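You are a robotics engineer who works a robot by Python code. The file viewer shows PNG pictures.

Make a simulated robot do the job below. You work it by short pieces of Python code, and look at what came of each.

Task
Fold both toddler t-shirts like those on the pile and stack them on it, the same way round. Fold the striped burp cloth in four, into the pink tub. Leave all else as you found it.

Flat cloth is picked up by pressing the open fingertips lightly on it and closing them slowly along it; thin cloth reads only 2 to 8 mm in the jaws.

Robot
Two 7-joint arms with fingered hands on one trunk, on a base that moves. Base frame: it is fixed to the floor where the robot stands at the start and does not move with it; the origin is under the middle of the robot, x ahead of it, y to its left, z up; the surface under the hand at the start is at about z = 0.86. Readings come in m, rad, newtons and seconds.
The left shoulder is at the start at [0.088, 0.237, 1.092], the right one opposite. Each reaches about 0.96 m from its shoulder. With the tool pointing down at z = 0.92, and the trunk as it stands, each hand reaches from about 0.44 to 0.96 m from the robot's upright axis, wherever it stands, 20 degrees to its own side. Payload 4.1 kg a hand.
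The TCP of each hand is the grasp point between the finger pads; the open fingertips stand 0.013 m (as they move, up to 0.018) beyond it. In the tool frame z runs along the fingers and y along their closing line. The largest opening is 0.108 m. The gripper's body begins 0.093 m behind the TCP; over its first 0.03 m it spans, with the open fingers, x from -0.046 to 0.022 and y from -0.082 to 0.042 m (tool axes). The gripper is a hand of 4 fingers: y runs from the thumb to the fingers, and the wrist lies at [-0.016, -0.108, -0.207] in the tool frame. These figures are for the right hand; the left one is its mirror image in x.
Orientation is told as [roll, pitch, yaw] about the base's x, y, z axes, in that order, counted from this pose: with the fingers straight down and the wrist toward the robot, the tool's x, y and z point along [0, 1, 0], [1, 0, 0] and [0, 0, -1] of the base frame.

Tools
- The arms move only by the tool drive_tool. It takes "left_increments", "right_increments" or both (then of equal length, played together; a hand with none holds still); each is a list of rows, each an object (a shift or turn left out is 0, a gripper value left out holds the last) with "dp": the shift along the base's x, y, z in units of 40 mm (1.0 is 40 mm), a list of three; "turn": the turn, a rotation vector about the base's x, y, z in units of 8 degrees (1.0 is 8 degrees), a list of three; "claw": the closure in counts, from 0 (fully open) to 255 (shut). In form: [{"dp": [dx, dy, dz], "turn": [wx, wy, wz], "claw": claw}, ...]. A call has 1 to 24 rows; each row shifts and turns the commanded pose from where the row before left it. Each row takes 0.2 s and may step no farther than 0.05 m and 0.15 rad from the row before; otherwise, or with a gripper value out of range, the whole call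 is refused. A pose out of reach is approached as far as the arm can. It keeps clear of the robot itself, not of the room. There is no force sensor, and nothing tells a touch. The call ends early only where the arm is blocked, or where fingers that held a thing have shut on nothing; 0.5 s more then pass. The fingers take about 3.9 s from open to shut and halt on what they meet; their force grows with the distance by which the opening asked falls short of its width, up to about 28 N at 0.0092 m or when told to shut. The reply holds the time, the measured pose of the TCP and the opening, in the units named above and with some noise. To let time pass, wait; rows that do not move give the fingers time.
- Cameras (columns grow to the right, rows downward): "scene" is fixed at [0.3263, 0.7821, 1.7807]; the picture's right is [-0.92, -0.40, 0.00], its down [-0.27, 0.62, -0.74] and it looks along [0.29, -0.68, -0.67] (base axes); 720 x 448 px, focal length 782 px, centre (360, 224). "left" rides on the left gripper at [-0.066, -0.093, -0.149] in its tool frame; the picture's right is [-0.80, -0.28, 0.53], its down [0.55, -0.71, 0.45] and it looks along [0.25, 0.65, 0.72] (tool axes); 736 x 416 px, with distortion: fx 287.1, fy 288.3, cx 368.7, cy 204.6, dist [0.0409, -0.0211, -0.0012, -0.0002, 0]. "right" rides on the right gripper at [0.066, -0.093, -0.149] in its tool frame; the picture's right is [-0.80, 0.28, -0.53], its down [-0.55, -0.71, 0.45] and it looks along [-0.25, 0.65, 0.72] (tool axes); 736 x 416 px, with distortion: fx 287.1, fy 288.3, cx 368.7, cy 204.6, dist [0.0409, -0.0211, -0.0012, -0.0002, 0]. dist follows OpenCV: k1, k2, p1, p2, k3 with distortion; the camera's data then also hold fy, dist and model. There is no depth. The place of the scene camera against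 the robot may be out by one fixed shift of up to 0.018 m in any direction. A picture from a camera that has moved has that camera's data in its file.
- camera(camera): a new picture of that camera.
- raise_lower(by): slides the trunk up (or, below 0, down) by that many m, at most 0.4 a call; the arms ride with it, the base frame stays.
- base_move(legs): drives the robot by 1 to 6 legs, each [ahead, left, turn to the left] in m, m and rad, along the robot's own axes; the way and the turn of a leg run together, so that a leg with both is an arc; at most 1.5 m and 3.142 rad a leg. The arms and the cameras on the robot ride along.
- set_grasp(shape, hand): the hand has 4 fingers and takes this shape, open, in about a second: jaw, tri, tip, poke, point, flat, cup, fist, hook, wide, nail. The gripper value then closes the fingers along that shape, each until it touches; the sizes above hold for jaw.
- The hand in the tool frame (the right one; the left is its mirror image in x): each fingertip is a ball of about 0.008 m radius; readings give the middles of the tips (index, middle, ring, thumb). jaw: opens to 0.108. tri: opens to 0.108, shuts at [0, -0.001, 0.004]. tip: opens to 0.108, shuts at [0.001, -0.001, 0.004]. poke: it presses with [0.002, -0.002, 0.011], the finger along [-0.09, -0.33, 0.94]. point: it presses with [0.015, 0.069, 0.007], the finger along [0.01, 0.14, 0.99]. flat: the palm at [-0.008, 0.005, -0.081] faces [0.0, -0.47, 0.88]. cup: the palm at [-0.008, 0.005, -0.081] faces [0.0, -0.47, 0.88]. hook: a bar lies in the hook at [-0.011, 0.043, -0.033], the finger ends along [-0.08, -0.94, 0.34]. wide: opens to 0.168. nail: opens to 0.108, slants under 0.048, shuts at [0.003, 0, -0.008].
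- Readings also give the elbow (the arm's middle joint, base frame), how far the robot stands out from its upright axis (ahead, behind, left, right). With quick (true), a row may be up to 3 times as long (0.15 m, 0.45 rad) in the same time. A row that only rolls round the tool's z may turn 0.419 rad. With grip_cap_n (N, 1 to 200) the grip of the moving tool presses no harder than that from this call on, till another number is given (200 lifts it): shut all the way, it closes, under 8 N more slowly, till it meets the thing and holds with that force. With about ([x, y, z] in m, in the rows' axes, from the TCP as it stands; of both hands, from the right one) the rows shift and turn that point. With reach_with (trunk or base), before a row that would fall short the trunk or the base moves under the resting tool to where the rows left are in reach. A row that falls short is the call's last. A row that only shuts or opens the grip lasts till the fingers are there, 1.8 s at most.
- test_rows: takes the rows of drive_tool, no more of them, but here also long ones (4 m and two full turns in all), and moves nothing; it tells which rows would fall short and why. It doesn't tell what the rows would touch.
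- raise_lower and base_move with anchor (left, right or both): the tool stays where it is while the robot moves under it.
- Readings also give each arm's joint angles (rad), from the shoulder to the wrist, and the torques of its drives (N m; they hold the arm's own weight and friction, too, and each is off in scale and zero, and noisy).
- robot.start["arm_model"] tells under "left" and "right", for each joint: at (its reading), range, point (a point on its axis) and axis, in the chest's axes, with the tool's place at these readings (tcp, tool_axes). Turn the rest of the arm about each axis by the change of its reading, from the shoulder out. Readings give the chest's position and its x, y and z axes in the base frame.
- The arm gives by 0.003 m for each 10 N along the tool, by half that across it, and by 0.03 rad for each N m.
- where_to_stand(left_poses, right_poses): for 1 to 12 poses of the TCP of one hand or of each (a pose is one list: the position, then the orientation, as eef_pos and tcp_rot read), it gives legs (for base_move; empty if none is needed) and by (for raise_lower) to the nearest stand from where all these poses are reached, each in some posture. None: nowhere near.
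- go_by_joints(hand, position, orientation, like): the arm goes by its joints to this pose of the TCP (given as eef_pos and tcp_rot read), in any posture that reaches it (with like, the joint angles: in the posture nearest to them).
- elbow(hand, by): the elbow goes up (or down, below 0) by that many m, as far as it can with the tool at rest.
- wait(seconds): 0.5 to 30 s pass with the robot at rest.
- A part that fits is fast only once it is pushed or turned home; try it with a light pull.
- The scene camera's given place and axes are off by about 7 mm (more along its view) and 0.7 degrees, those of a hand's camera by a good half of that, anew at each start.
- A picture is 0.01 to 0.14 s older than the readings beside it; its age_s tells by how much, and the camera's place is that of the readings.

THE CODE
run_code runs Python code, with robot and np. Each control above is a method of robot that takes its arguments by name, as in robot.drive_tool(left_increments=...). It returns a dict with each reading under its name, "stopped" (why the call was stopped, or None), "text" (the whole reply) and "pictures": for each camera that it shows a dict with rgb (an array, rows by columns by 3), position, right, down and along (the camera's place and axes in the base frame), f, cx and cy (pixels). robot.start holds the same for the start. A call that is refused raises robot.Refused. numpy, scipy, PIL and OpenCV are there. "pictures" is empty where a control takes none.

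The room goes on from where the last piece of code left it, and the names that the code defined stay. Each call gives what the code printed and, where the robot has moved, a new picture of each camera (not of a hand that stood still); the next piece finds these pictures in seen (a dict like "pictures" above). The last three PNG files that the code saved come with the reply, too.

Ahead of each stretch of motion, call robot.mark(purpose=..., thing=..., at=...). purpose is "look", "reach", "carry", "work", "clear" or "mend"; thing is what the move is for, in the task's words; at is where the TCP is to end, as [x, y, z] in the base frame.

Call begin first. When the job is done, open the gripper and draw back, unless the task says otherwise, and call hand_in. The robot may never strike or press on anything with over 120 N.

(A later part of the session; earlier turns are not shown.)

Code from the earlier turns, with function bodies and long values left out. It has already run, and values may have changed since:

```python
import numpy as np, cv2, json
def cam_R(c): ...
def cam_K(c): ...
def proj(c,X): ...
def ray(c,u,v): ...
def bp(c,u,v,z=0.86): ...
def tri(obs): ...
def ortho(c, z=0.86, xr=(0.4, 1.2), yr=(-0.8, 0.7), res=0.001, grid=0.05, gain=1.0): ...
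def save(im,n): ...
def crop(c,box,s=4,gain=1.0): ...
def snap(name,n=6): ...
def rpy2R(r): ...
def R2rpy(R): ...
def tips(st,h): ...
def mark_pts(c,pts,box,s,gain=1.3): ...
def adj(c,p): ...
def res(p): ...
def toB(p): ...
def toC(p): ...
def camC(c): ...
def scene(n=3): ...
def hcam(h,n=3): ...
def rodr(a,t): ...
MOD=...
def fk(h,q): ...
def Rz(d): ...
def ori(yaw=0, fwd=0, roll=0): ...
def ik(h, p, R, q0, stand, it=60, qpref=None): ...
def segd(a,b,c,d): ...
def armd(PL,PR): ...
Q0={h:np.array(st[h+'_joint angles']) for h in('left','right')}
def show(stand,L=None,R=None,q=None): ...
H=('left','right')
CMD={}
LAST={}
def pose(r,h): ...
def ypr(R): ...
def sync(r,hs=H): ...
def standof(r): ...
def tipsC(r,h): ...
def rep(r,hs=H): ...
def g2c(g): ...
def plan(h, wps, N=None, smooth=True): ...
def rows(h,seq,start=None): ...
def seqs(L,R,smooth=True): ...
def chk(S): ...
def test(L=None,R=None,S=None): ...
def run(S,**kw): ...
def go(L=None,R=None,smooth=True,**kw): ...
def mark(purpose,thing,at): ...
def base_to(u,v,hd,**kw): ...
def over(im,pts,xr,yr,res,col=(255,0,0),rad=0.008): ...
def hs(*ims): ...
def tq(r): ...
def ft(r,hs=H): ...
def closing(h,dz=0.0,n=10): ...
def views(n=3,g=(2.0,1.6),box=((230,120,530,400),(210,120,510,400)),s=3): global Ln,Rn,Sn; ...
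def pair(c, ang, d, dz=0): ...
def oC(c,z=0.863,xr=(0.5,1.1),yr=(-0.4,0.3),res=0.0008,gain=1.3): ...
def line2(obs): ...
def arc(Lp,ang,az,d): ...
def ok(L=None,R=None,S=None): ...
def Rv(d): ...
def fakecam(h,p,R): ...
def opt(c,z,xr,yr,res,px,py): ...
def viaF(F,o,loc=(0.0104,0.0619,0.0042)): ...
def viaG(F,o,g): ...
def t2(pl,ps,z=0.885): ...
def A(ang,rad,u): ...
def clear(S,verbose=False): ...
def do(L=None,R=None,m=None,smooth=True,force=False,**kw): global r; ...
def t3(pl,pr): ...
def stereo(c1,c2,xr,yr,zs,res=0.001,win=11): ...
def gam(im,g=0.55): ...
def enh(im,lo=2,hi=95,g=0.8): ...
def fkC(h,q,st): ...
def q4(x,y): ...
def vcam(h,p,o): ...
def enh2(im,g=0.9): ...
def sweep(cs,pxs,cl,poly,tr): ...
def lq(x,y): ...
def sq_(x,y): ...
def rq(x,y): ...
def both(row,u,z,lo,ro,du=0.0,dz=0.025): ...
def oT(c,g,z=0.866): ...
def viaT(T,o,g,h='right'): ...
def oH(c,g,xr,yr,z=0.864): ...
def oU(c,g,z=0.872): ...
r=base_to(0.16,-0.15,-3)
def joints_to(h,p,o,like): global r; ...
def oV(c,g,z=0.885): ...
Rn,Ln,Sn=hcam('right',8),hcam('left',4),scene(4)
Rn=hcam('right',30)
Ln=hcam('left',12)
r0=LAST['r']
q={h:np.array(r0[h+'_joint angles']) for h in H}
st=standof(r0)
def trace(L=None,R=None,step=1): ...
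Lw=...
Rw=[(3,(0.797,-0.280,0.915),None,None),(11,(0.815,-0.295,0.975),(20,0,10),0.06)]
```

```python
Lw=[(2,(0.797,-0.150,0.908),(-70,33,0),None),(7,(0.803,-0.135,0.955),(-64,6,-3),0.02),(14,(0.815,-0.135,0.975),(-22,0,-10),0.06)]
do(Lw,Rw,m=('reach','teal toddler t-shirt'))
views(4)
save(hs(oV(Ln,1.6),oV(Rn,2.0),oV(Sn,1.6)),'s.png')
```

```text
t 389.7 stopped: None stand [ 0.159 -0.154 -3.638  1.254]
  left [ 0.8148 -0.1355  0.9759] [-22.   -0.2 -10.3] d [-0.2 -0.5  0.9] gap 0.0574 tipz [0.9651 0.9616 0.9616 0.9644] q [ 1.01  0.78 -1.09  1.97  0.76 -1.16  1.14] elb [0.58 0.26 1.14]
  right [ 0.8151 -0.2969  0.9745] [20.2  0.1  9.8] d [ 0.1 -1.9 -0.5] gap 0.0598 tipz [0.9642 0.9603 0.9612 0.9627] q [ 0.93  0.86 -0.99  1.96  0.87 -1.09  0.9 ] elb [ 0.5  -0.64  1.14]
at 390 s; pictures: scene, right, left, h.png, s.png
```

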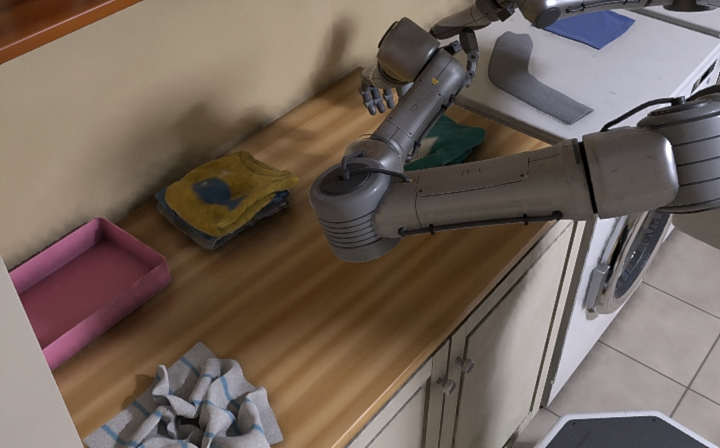

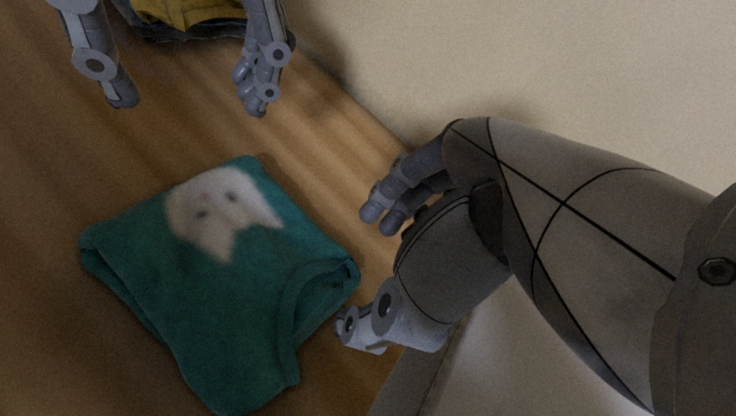

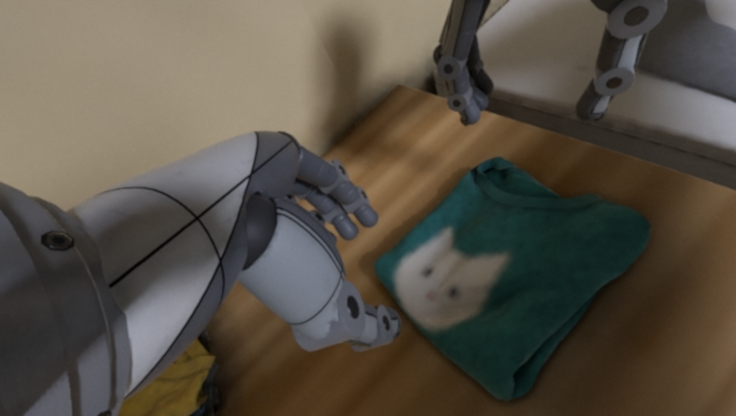

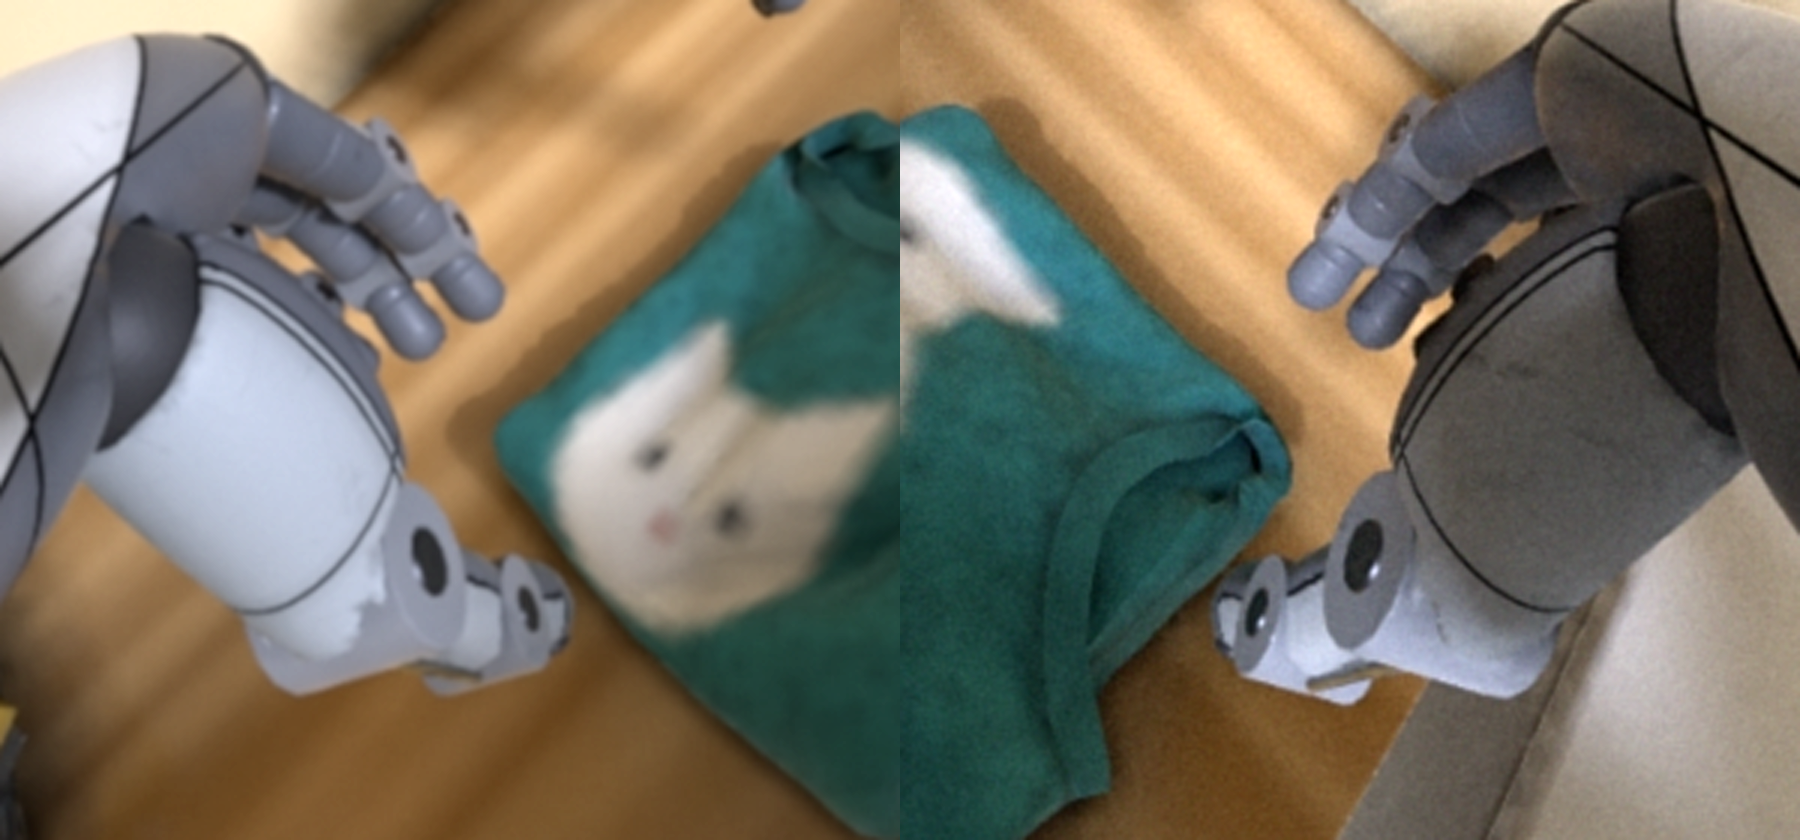

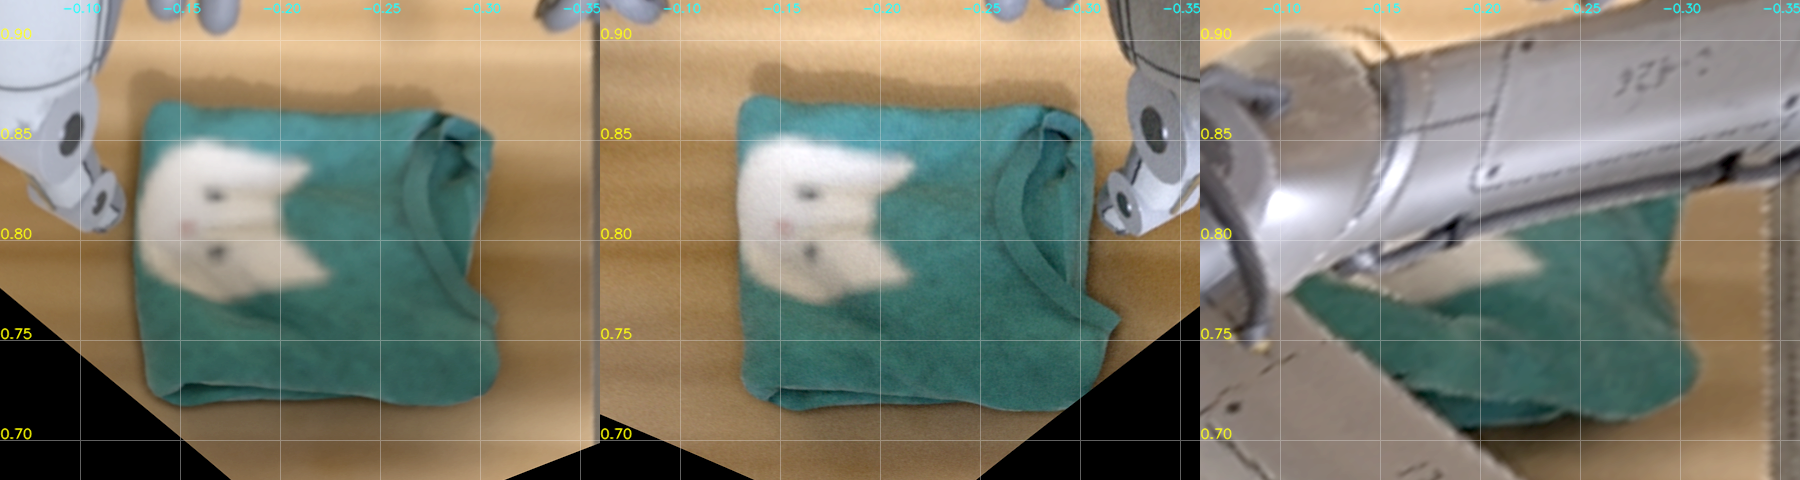

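```python
TL=np.array([0.829,-0.158,0.8755]); TR=np.array([0.825,-0.263,0.8755])
oL=(-20,-5,-8); oR=(20,-5,8); g=0.055
pL=viaT(TL,oL,g,'left'); pR=viaT(TR,oR,g,'right'); print(pL,pR)
up=np.array([0,0,0.03])
Lw=[(5,pL+up,oL,g),(10,pL,oL,g)]; Rw=[(5,pR+up,oR,g),(10,pR,oR,g)]
trace(Lw,Rw,3)
for h,p,o in(('left',pL,oL),('right',pR,oR)): print(h,'cam',np.round(vcam(h,p,o)['position'],3))
```

```text
[ 0.86161213 -0.17266505  0.87579167] [ 0.85761213 -0.24833495  0.87579167]
0  l [ 1.01  0.73 -1.12  1.86  0.77 -1.12  1.1 ] el [0.58 0.24 1.14] e 0.000 r [ 0.96  0.77 -1.03  1.83  0.87 -1.08  0.88] el [ 0.51 -0.61  1.13] e 0.000 0.14
3  l [ 1.04  0.6  -1.16  1.64  0.79 -1.09  1.05] el [0.6  0.19 1.12] e 0.000 r [ 1.    0.64 -1.09  1.63  0.87 -1.06  0.83] el [ 0.54 -0.57  1.12] e 0.000 0.08
6  l [ 1.03  0.57 -1.18  1.58  0.77 -1.07  1.03] el [0.59 0.18 1.11] e 0.000 r [ 0.99  0.6  -1.11  1.58  0.86 -1.04  0.81] el [ 0.54 -0.56  1.11] e 0.000 0.08
9  l [ 1.01  0.56 -1.18  1.55  0.75 -1.05  1.03] el [0.59 0.18 1.1 ] e 0.000 r [ 0.97  0.59 -1.12  1.55  0.84 -1.01  0.81] el [ 0.54 -0.55  1.1 ] e 0.000 0.08
every row is in reach
left cam [ 0.773 -0.187  1.041]
right cam [ 0.77  -0.234  1.041]
at 390 s; pictures: scene
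```

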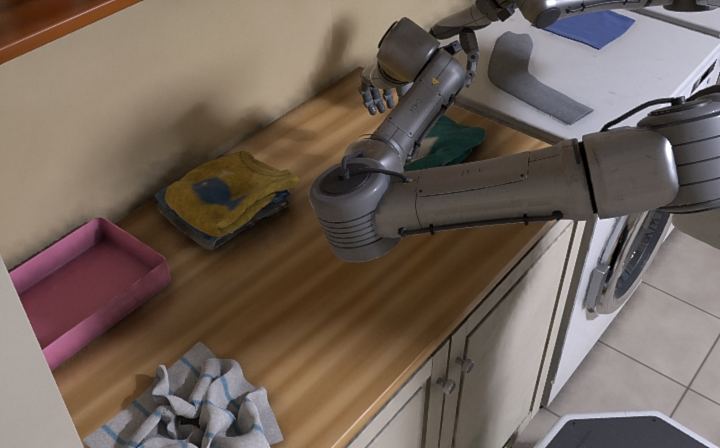

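```python
TL=np.array([0.830,-0.150,0.8755]); TR=np.array([0.825,-0.268,0.8755])
oL=(-22,-5,-10); oR=(22,-5,10); g=0.055
pL=viaT(TL,oL,g,'left'); pR=viaT(TR,oR,g,'right'); print(pL,pR)
for h,p,o in(('left',pL,oL),('right',pR,oR)): print(h,'cam',np.round(vcam(h,p,o)['position'],3))
up=np.array([0,0,0.04])
Lw=[(5,pL+up,oL,g),(11,pL,oL,g)]; Rw=[(5,pR+up,oR,g),(11,pR,oR,g)]
do(Lw,Rw,m=('reach','teal toddler t-shirt'))
print(np.round(tipsC(r,'left'),3)); print(np.round(tipsC(r,'right'),3))
views(4,g=(2.2,1.8))
```

```text
[ 0.86213273 -0.16568574  0.87588093] [ 0.85713273 -0.25231426  0.87588093]
left cam [ 0.775 -0.172  1.042]
right cam [ 0.772 -0.246  1.042]
t 392.4 stopped: None stand [ 0.159 -0.154 -3.638  1.255]
  left [ 0.8614 -0.1654  0.8779] [-22.4  -4.8 -10.1] d [-0.8  0.2  2. ] gap 0.0562 tipz [0.8641 0.8613 0.8604 0.8703] q [ 1.    0.59 -1.18  1.6   0.79 -1.01  1.  ] elb [0.59 0.19 1.11]
  right [ 0.8577 -0.254   0.8777] [22.  -4.8  9.8] d [ 0.6 -1.7  1.8] gap 0.055 tipz [0.8638 0.8616 0.8611 0.8693] q [ 0.95  0.64 -1.09  1.6   0.88 -1.    0.76] elb [ 0.54 -0.57  1.1 ]
[[ 0.89  -0.188  0.872]
 [ 0.896 -0.17   0.869]
 [ 0.905 -0.154  0.868]
 [ 0.829 -0.149  0.878]]
[[ 0.887 -0.234  0.872]
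 [ 0.893 -0.25   0.87 ]
 [ 0.901 -0.266  0.869]
 [ 0.825 -0.269  0.877]]
at 392 s; pictures: scene, right, left, h.png
```

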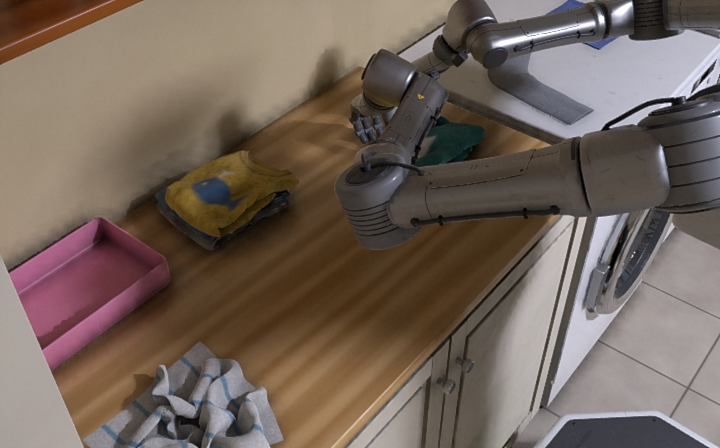

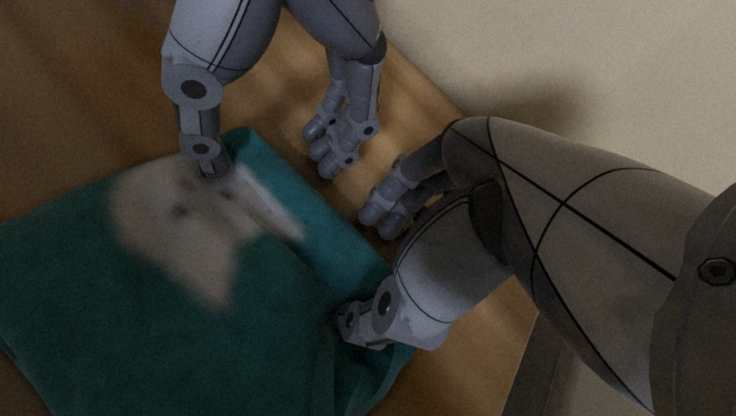

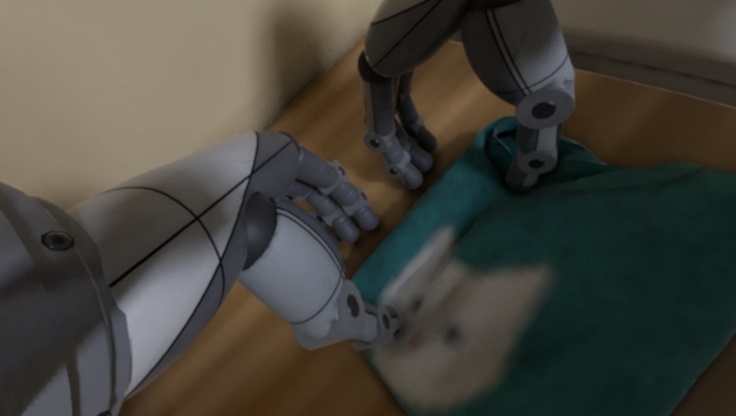

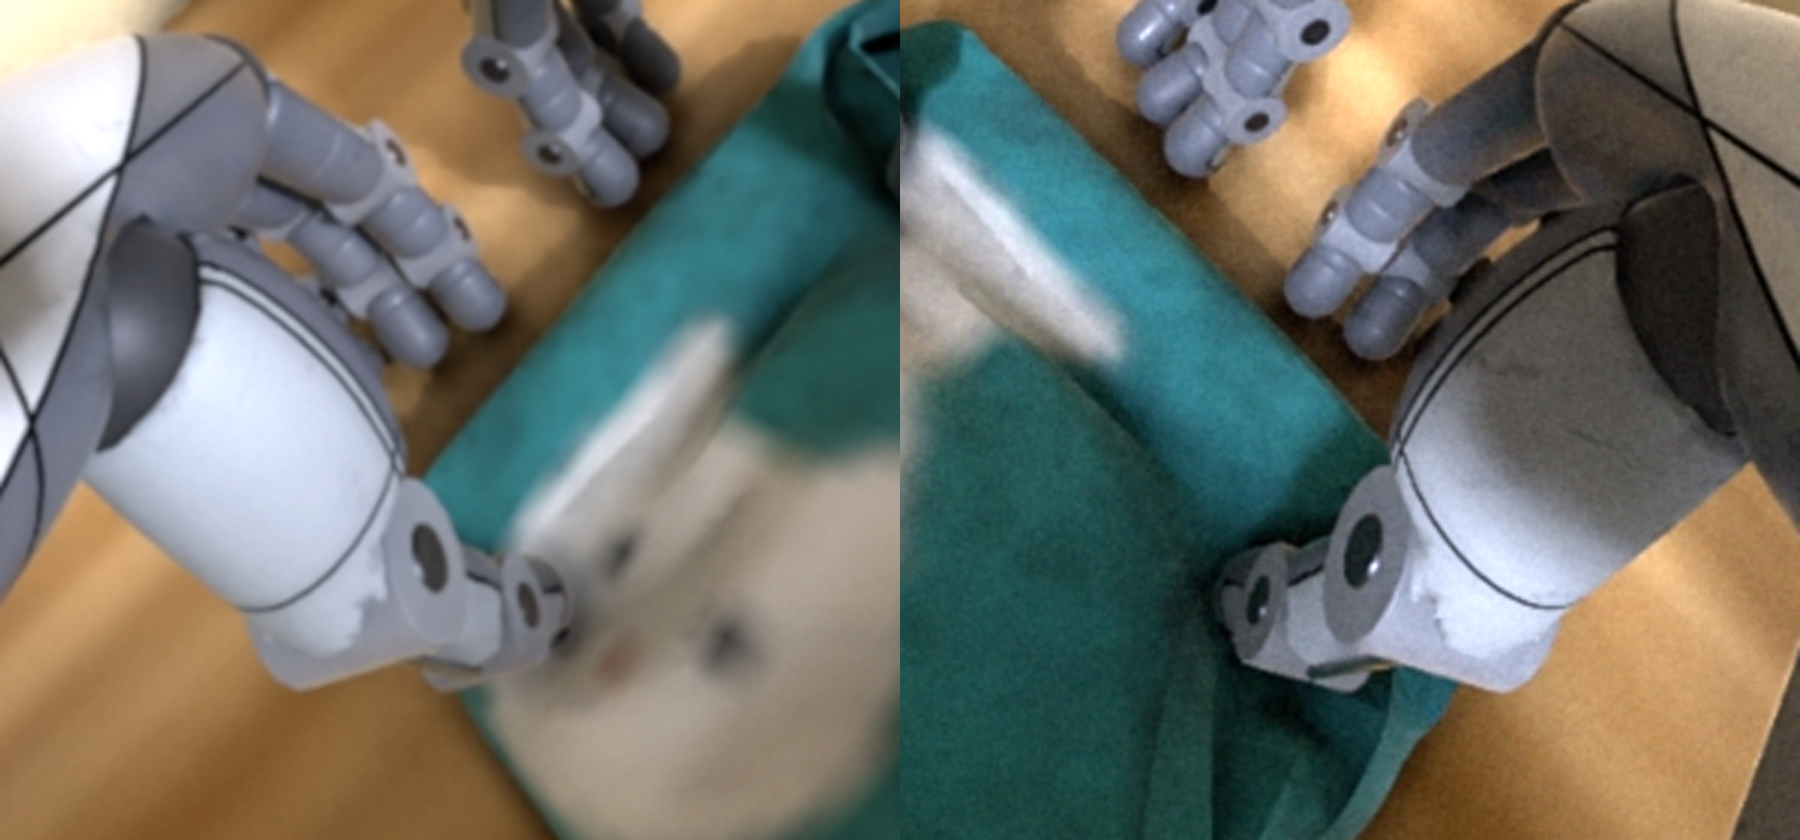

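```python
def closeT(h,T,o0,o1,g0,g1,n):
    w=[]
    for i in range(1,n+1):
        f=i/n; o=tuple(np.array(o0)*(1-f)+np.array(o1)*f); g=g0*(1-f)+g1*f
        w.append((i,viaT(T,o,g,h),o,g))
    return w
TL[2]=TR[2]=0.8742
Lw=closeT('left',TL,(-22,-4,-10),(-20,-8,-9),0.055,0.016,10); Rw=closeT('right',TR,(22,-4,10),(20,-8,9),0.055,0.016,10)
Lw+= [(12,viaT(TL,(-20,-8,-9),0.012,'left'),None,0.0),(16,None,None,0.0)]; Rw+=[(12,viaT(TR,(20,-8,9),0.012,'right'),None,0.0),(16,None,None,0.0)]
do(Lw,Rw,m=('reach','teal toddler t-shirt'),smooth=False)
print(np.round(tipsC(r,'left'),3)); print(np.round(tipsC(r,'right'),3))
views(4,g=(2.2,1.8))
```

```text
t 396.1 stopped: None stand [ 0.159 -0.154 -3.638  1.254]
  left [ 0.8432 -0.1554  0.8772] [-20.4  -8.   -9.4] d [-0.4 -1.1  2. ] gap 0.009 tipz [0.8639 0.8616 0.864  0.8699] q [ 1.    0.61 -1.18  1.66  0.8  -1.09  1.05] elb [0.59 0.2  1.11]
  right [ 0.8392 -0.2647  0.8764] [20.3 -7.9  8.9] d [ 0.6 -1.1  1.2] gap 0.0094 tipz [0.8637 0.8615 0.8618 0.8689] q [ 0.96  0.67 -1.11  1.66  0.89 -1.06  0.83] elb [ 0.53 -0.58  1.1 ]
[[ 0.853 -0.168  0.872]
 [ 0.858 -0.153  0.87 ]
 [ 0.861 -0.133  0.872]
 [ 0.842 -0.158  0.878]]
[[ 0.849 -0.252  0.872]
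 [ 0.855 -0.269  0.869]
 [ 0.857 -0.286  0.87 ]
 [ 0.834 -0.265  0.877]]
at 396 s; pictures: scene, right, left, h.png
```

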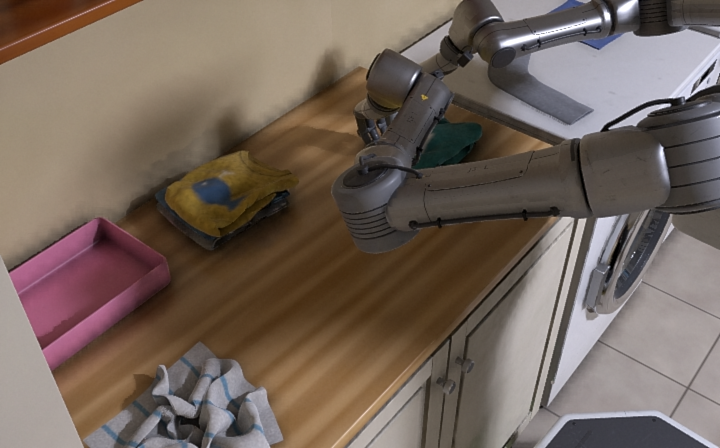

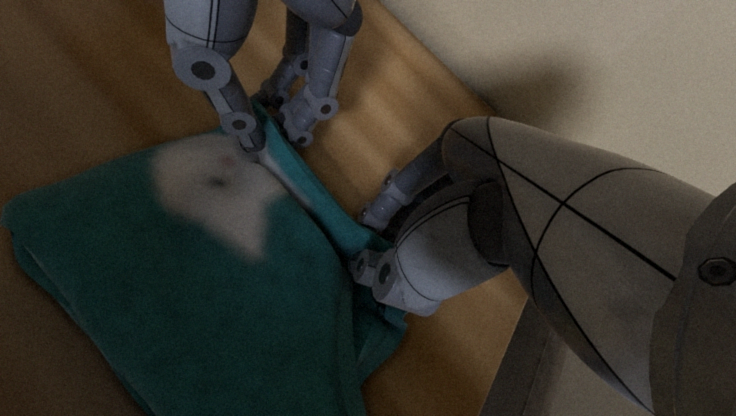

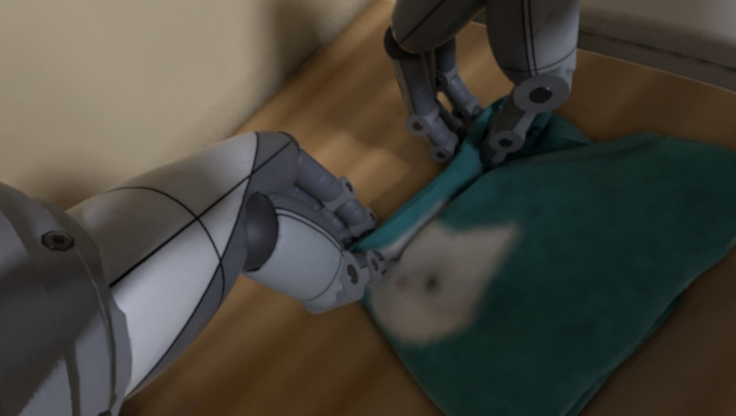

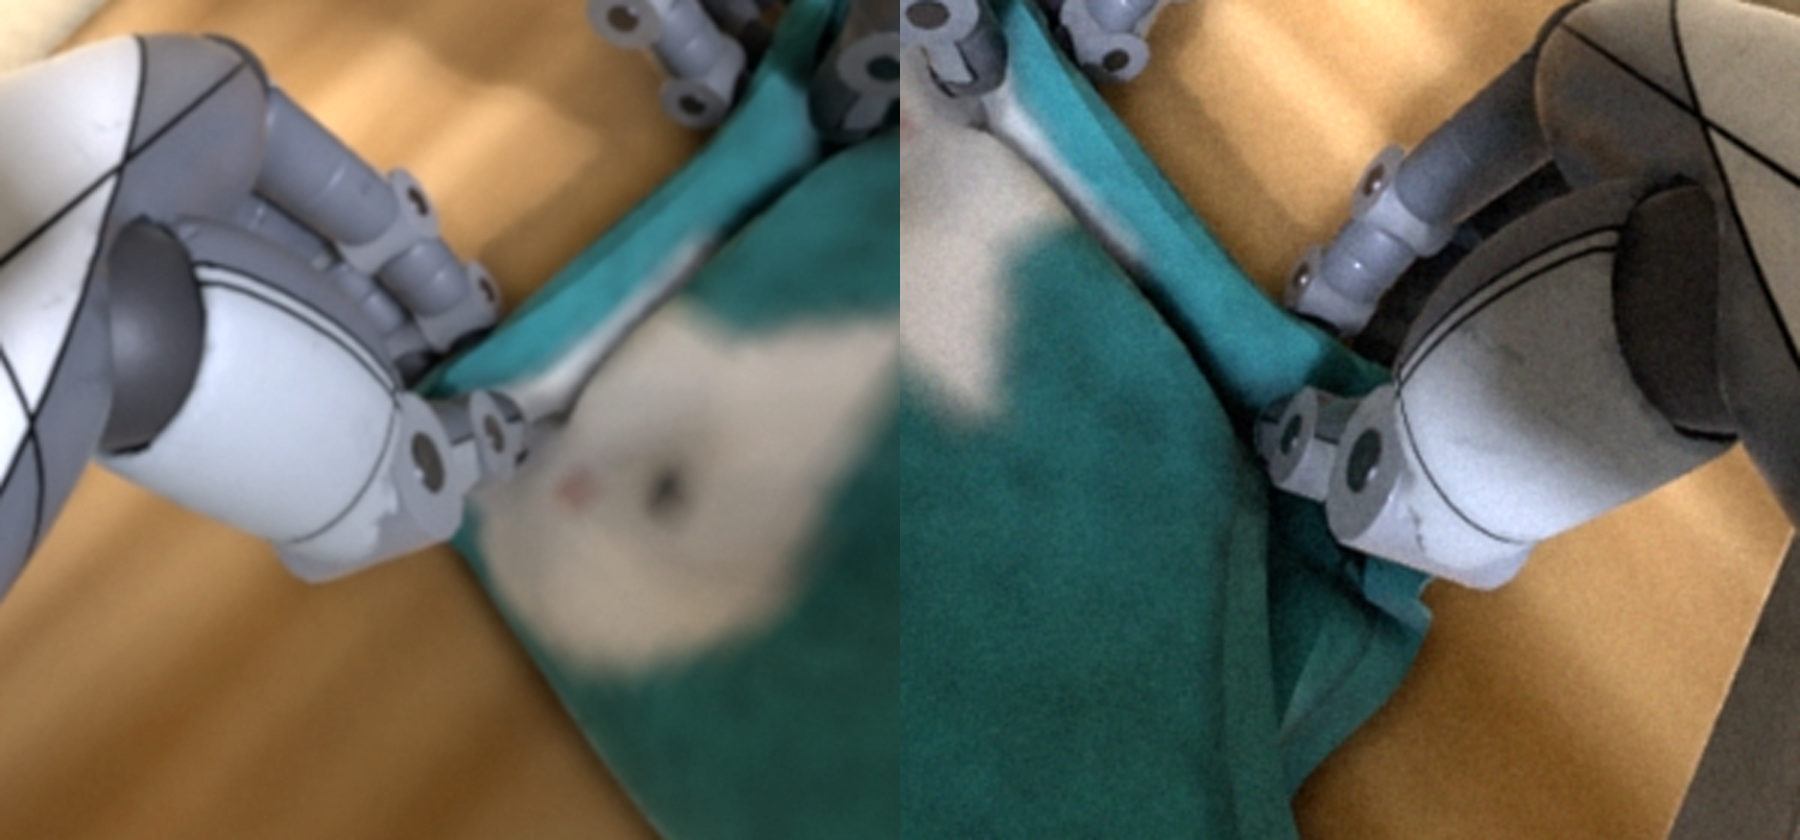

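```python
pL=CMD['left'][0].copy(); pR=CMD['right'][0].copy()
d=np.array([-0.005,0,0.06])
do([(7,pL+d+[0,0.001,0],(-20,-14,-9),None)],[(7,pR+d-[0,0.001,0],(20,-14,9),None)],m=('carry','teal toddler t-shirt'))
views(4,g=(2.2,1.8))
save(hs(np.clip(Ln['rgb']*1.6,0,255).astype(np.uint8),np.clip(Rn['rgb']*2.0,0,255).astype(np.uint8)),'h2.png')
```

```text
t 398.0 stopped: None stand [ 0.159 -0.154 -3.638  1.256]
  left [ 0.8387 -0.1545  0.9363] [-20.1 -14.1  -9.1] d [ 0.1 -1.2  1.1] gap 0.003 tipz [0.9233 0.92   0.9226 0.9286] q [ 1.11  0.63 -1.14  1.68  1.01 -1.23  1.03] elb [0.61 0.2  1.15]
  right [ 0.8341 -0.2656  0.9354] [ 20.  -14.    8.9] d [ 0.5 -0.9  0.2] gap 0.0042 tipz [0.9206 0.9195 0.9208 0.927 ] q [ 1.06  0.69 -1.07  1.69  1.07 -1.22  0.82] elb [ 0.55 -0.57  1.14]
at 399 s; pictures: scene, right, left, h.png, h2.png
```

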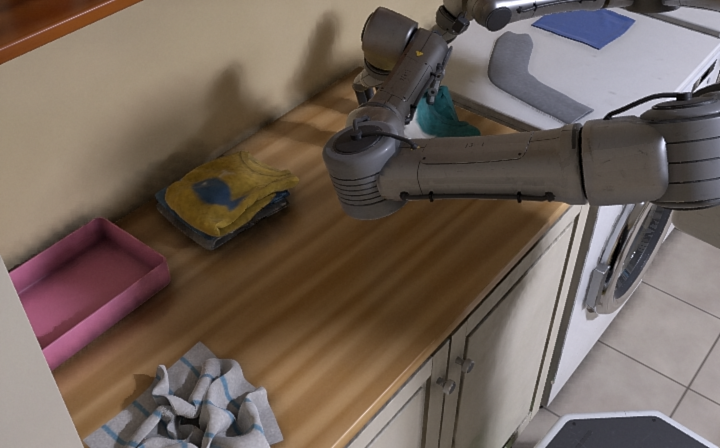

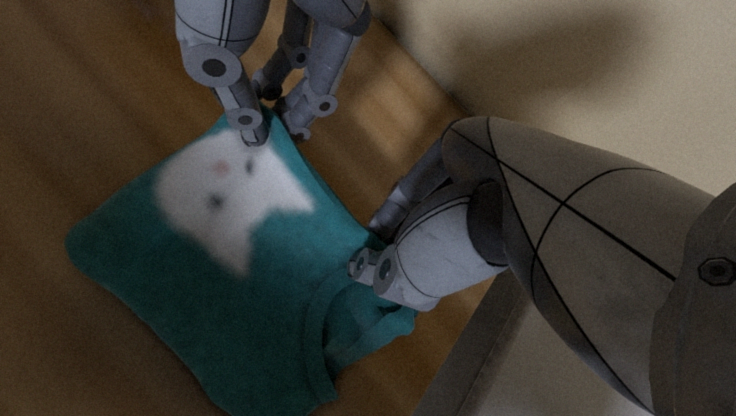

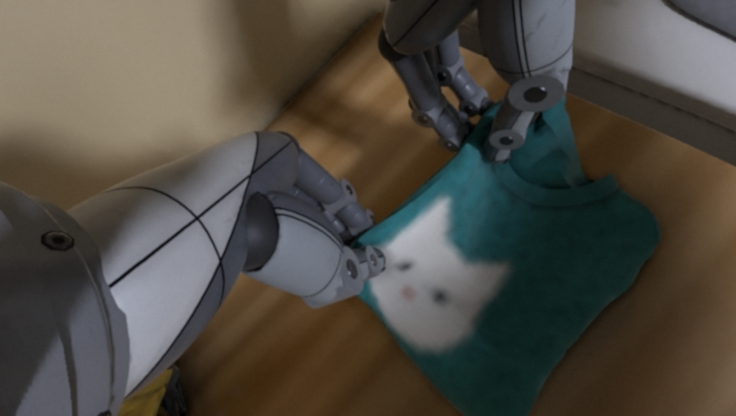

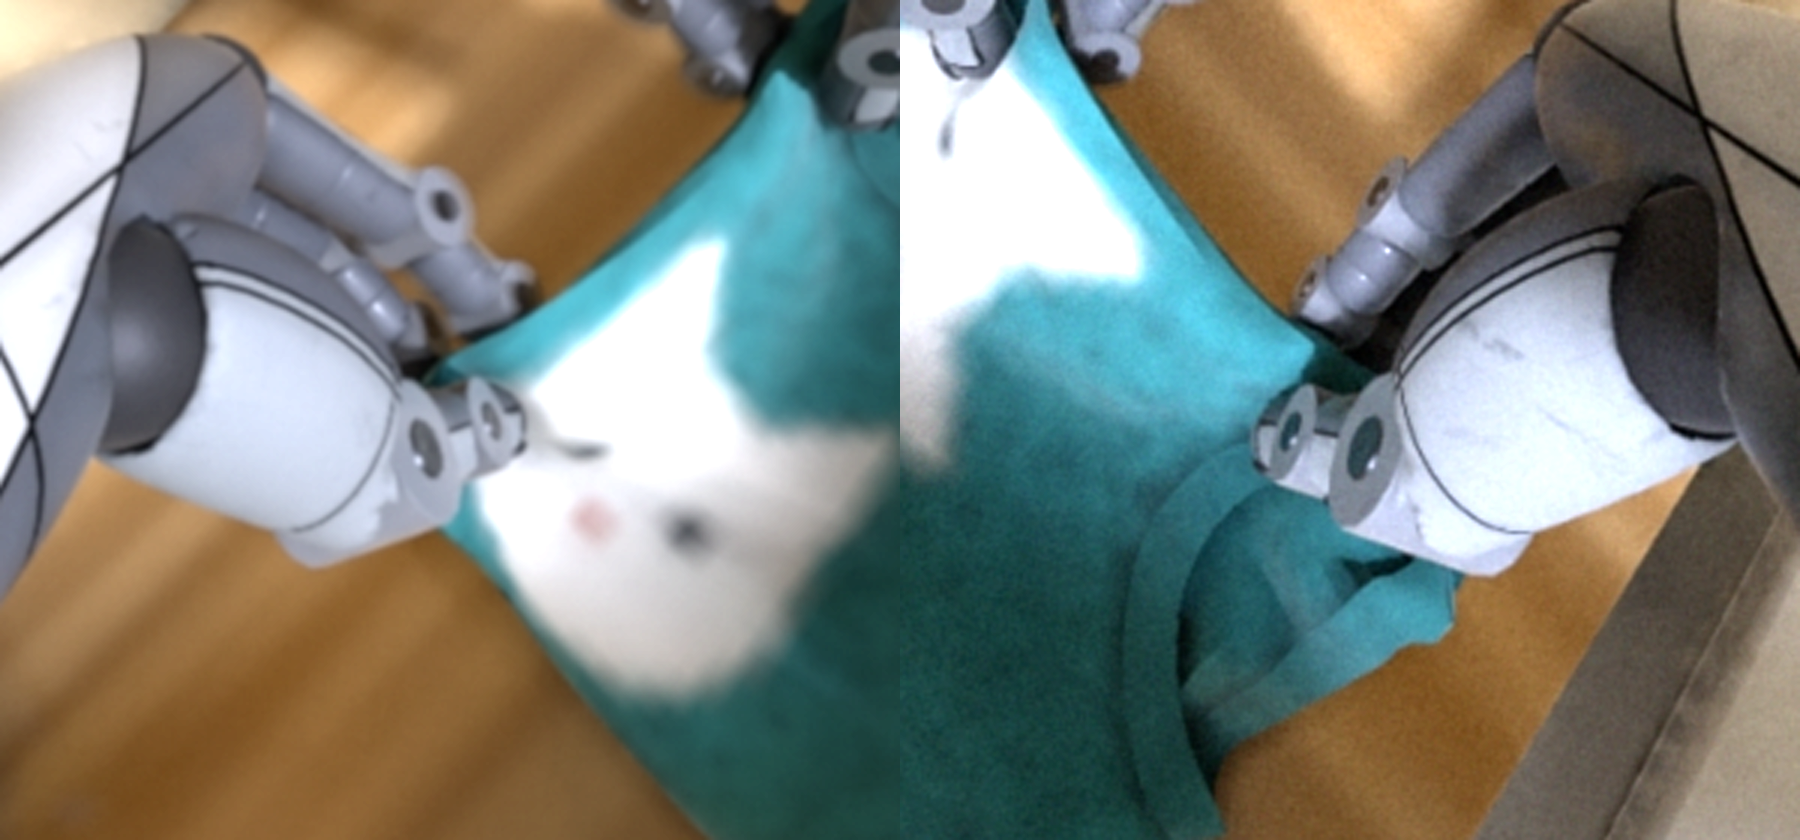

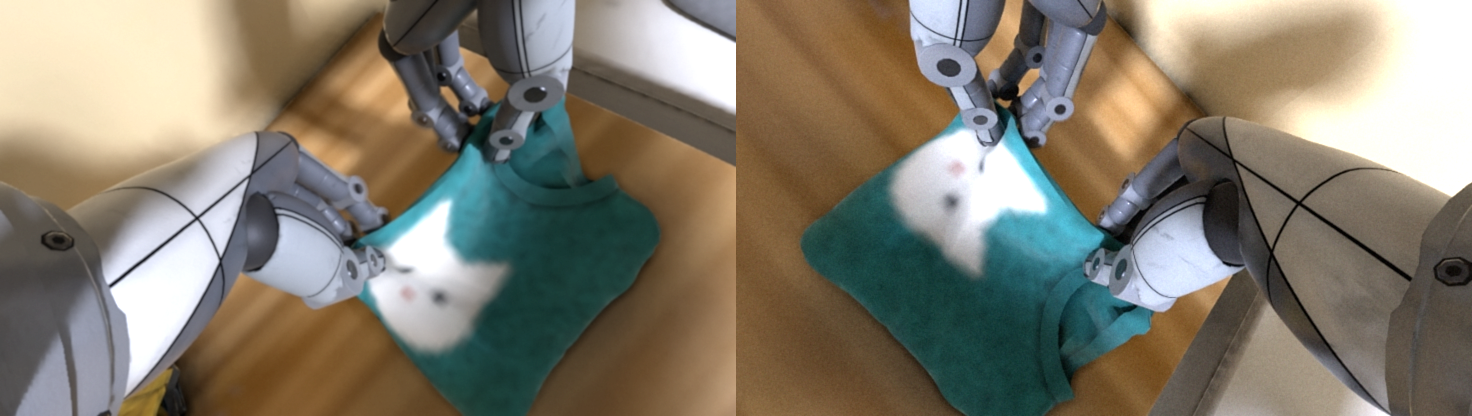

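```python
Rn=hcam('right',10); Ln=hcam('left',6); Sn=scene(6)
save(hs(crop(Sn,(380,60,500,150),9,1.8)),'s.png')
save(hs(gam(crop(Ln,(330,70,610,270),3.4,1.5),0.7),gam(crop(Rn,(220,80,450,280),3.4,2.0),0.7)),'h.png')
save(gam(crop(Rn,(260,250,460,416),6,2.0),0.7),'h2.png')
```

```text
at 401 s; pictures: s.png, h.png, h2.png
```

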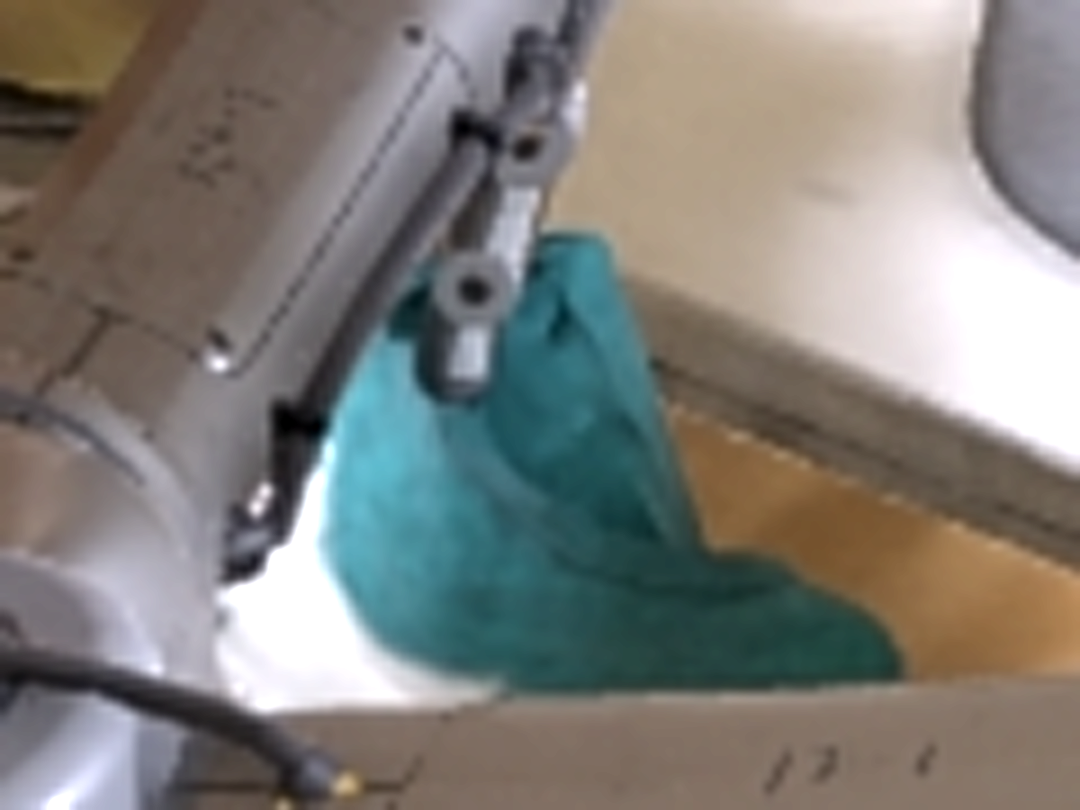

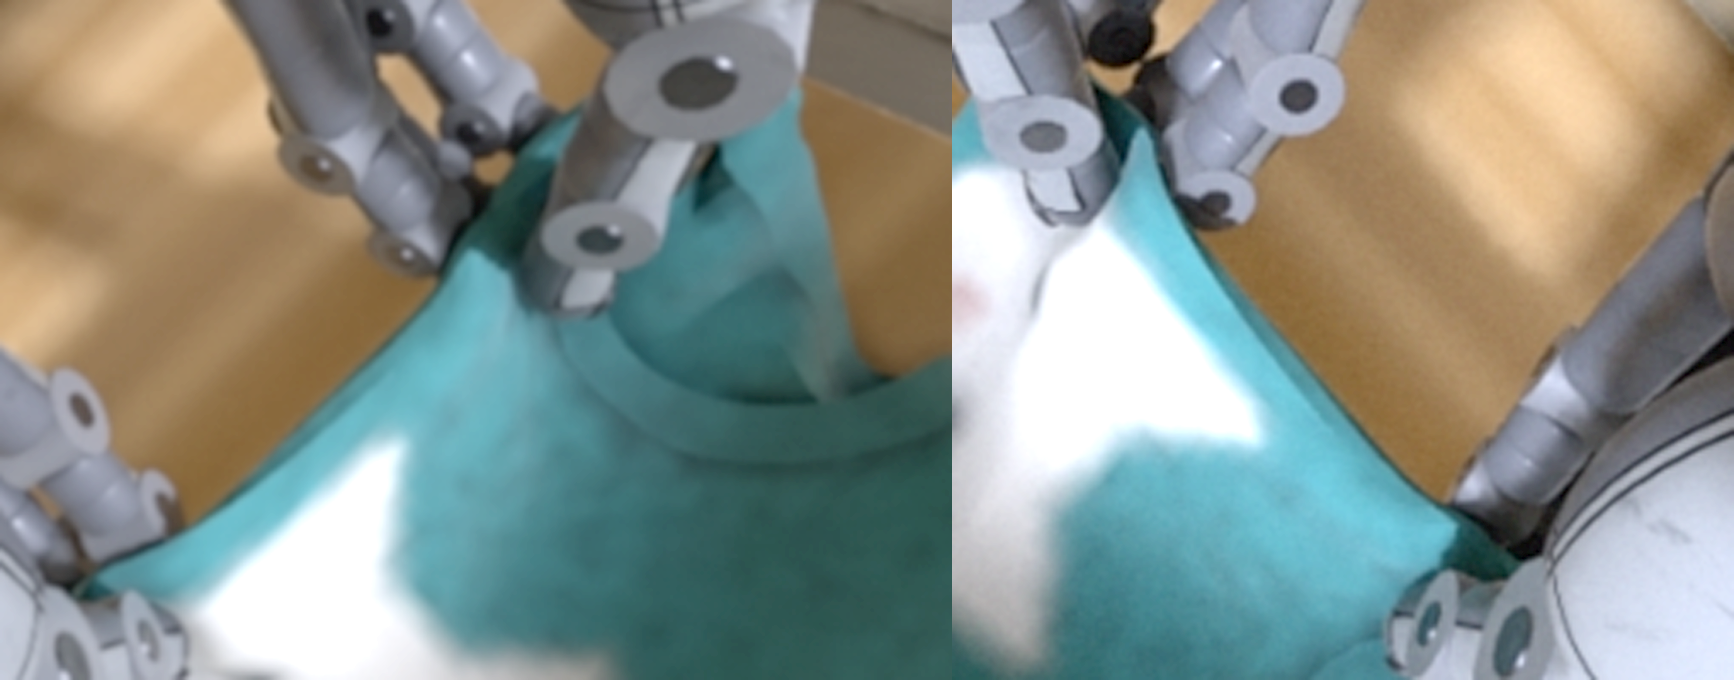

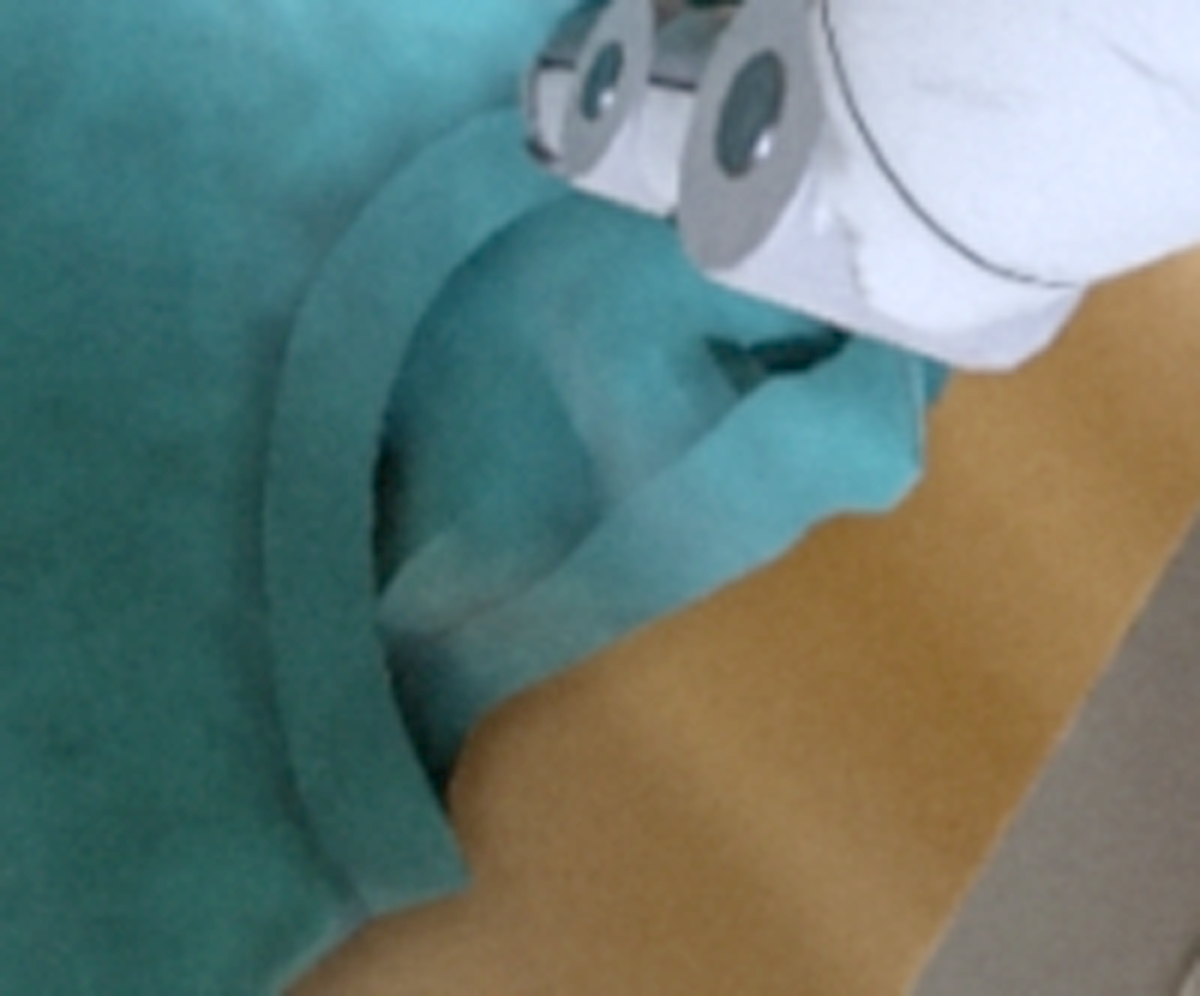

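```python
pL=CMD['left'][0].copy(); pR=CMD['right'][0].copy()
d=np.array([-0.022,0,0.035])
do([(5,pL+d,(-20,-18,-9),None)],[(5,pR+d,(20,-18,9),None)],m=('carry','teal toddler t-shirt'))
views(5,g=(2.2,1.8))
save(hs(crop(Sn,(380,40,520,160),7,1.8)),'s.png')
save(hs(gam(crop(Ln,(300,60,700,416),2.4,1.5),0.7),gam(crop(Rn,(60,60,460,416),2.4,2.0),0.7)),'h.png')
```

```text
t 402.2 stopped: None stand [ 0.159 -0.154 -3.638  1.256]
  left [ 0.8169 -0.1541  0.9703] [-20.2 -17.8  -9.2] d [ 0.3 -0.8  0.1] gap 0.0 tipz [0.9542 0.9526 0.9574 0.9617] q [ 1.16  0.65 -1.11  1.74  1.11 -1.34  1.05] elb [0.61 0.2  1.17]
  right [ 0.8125 -0.2658  0.9705] [ 20.3 -17.9   8.8] d [ 0.9 -1.1  0.3] gap 0.0046 tipz [0.9542 0.9538 0.9567 0.9624] q [ 1.11  0.72 -1.04  1.75  1.16 -1.33  0.85] elb [ 0.56 -0.58  1.17]
at 403 s; pictures: scene, right, left, s.png, h.png
```

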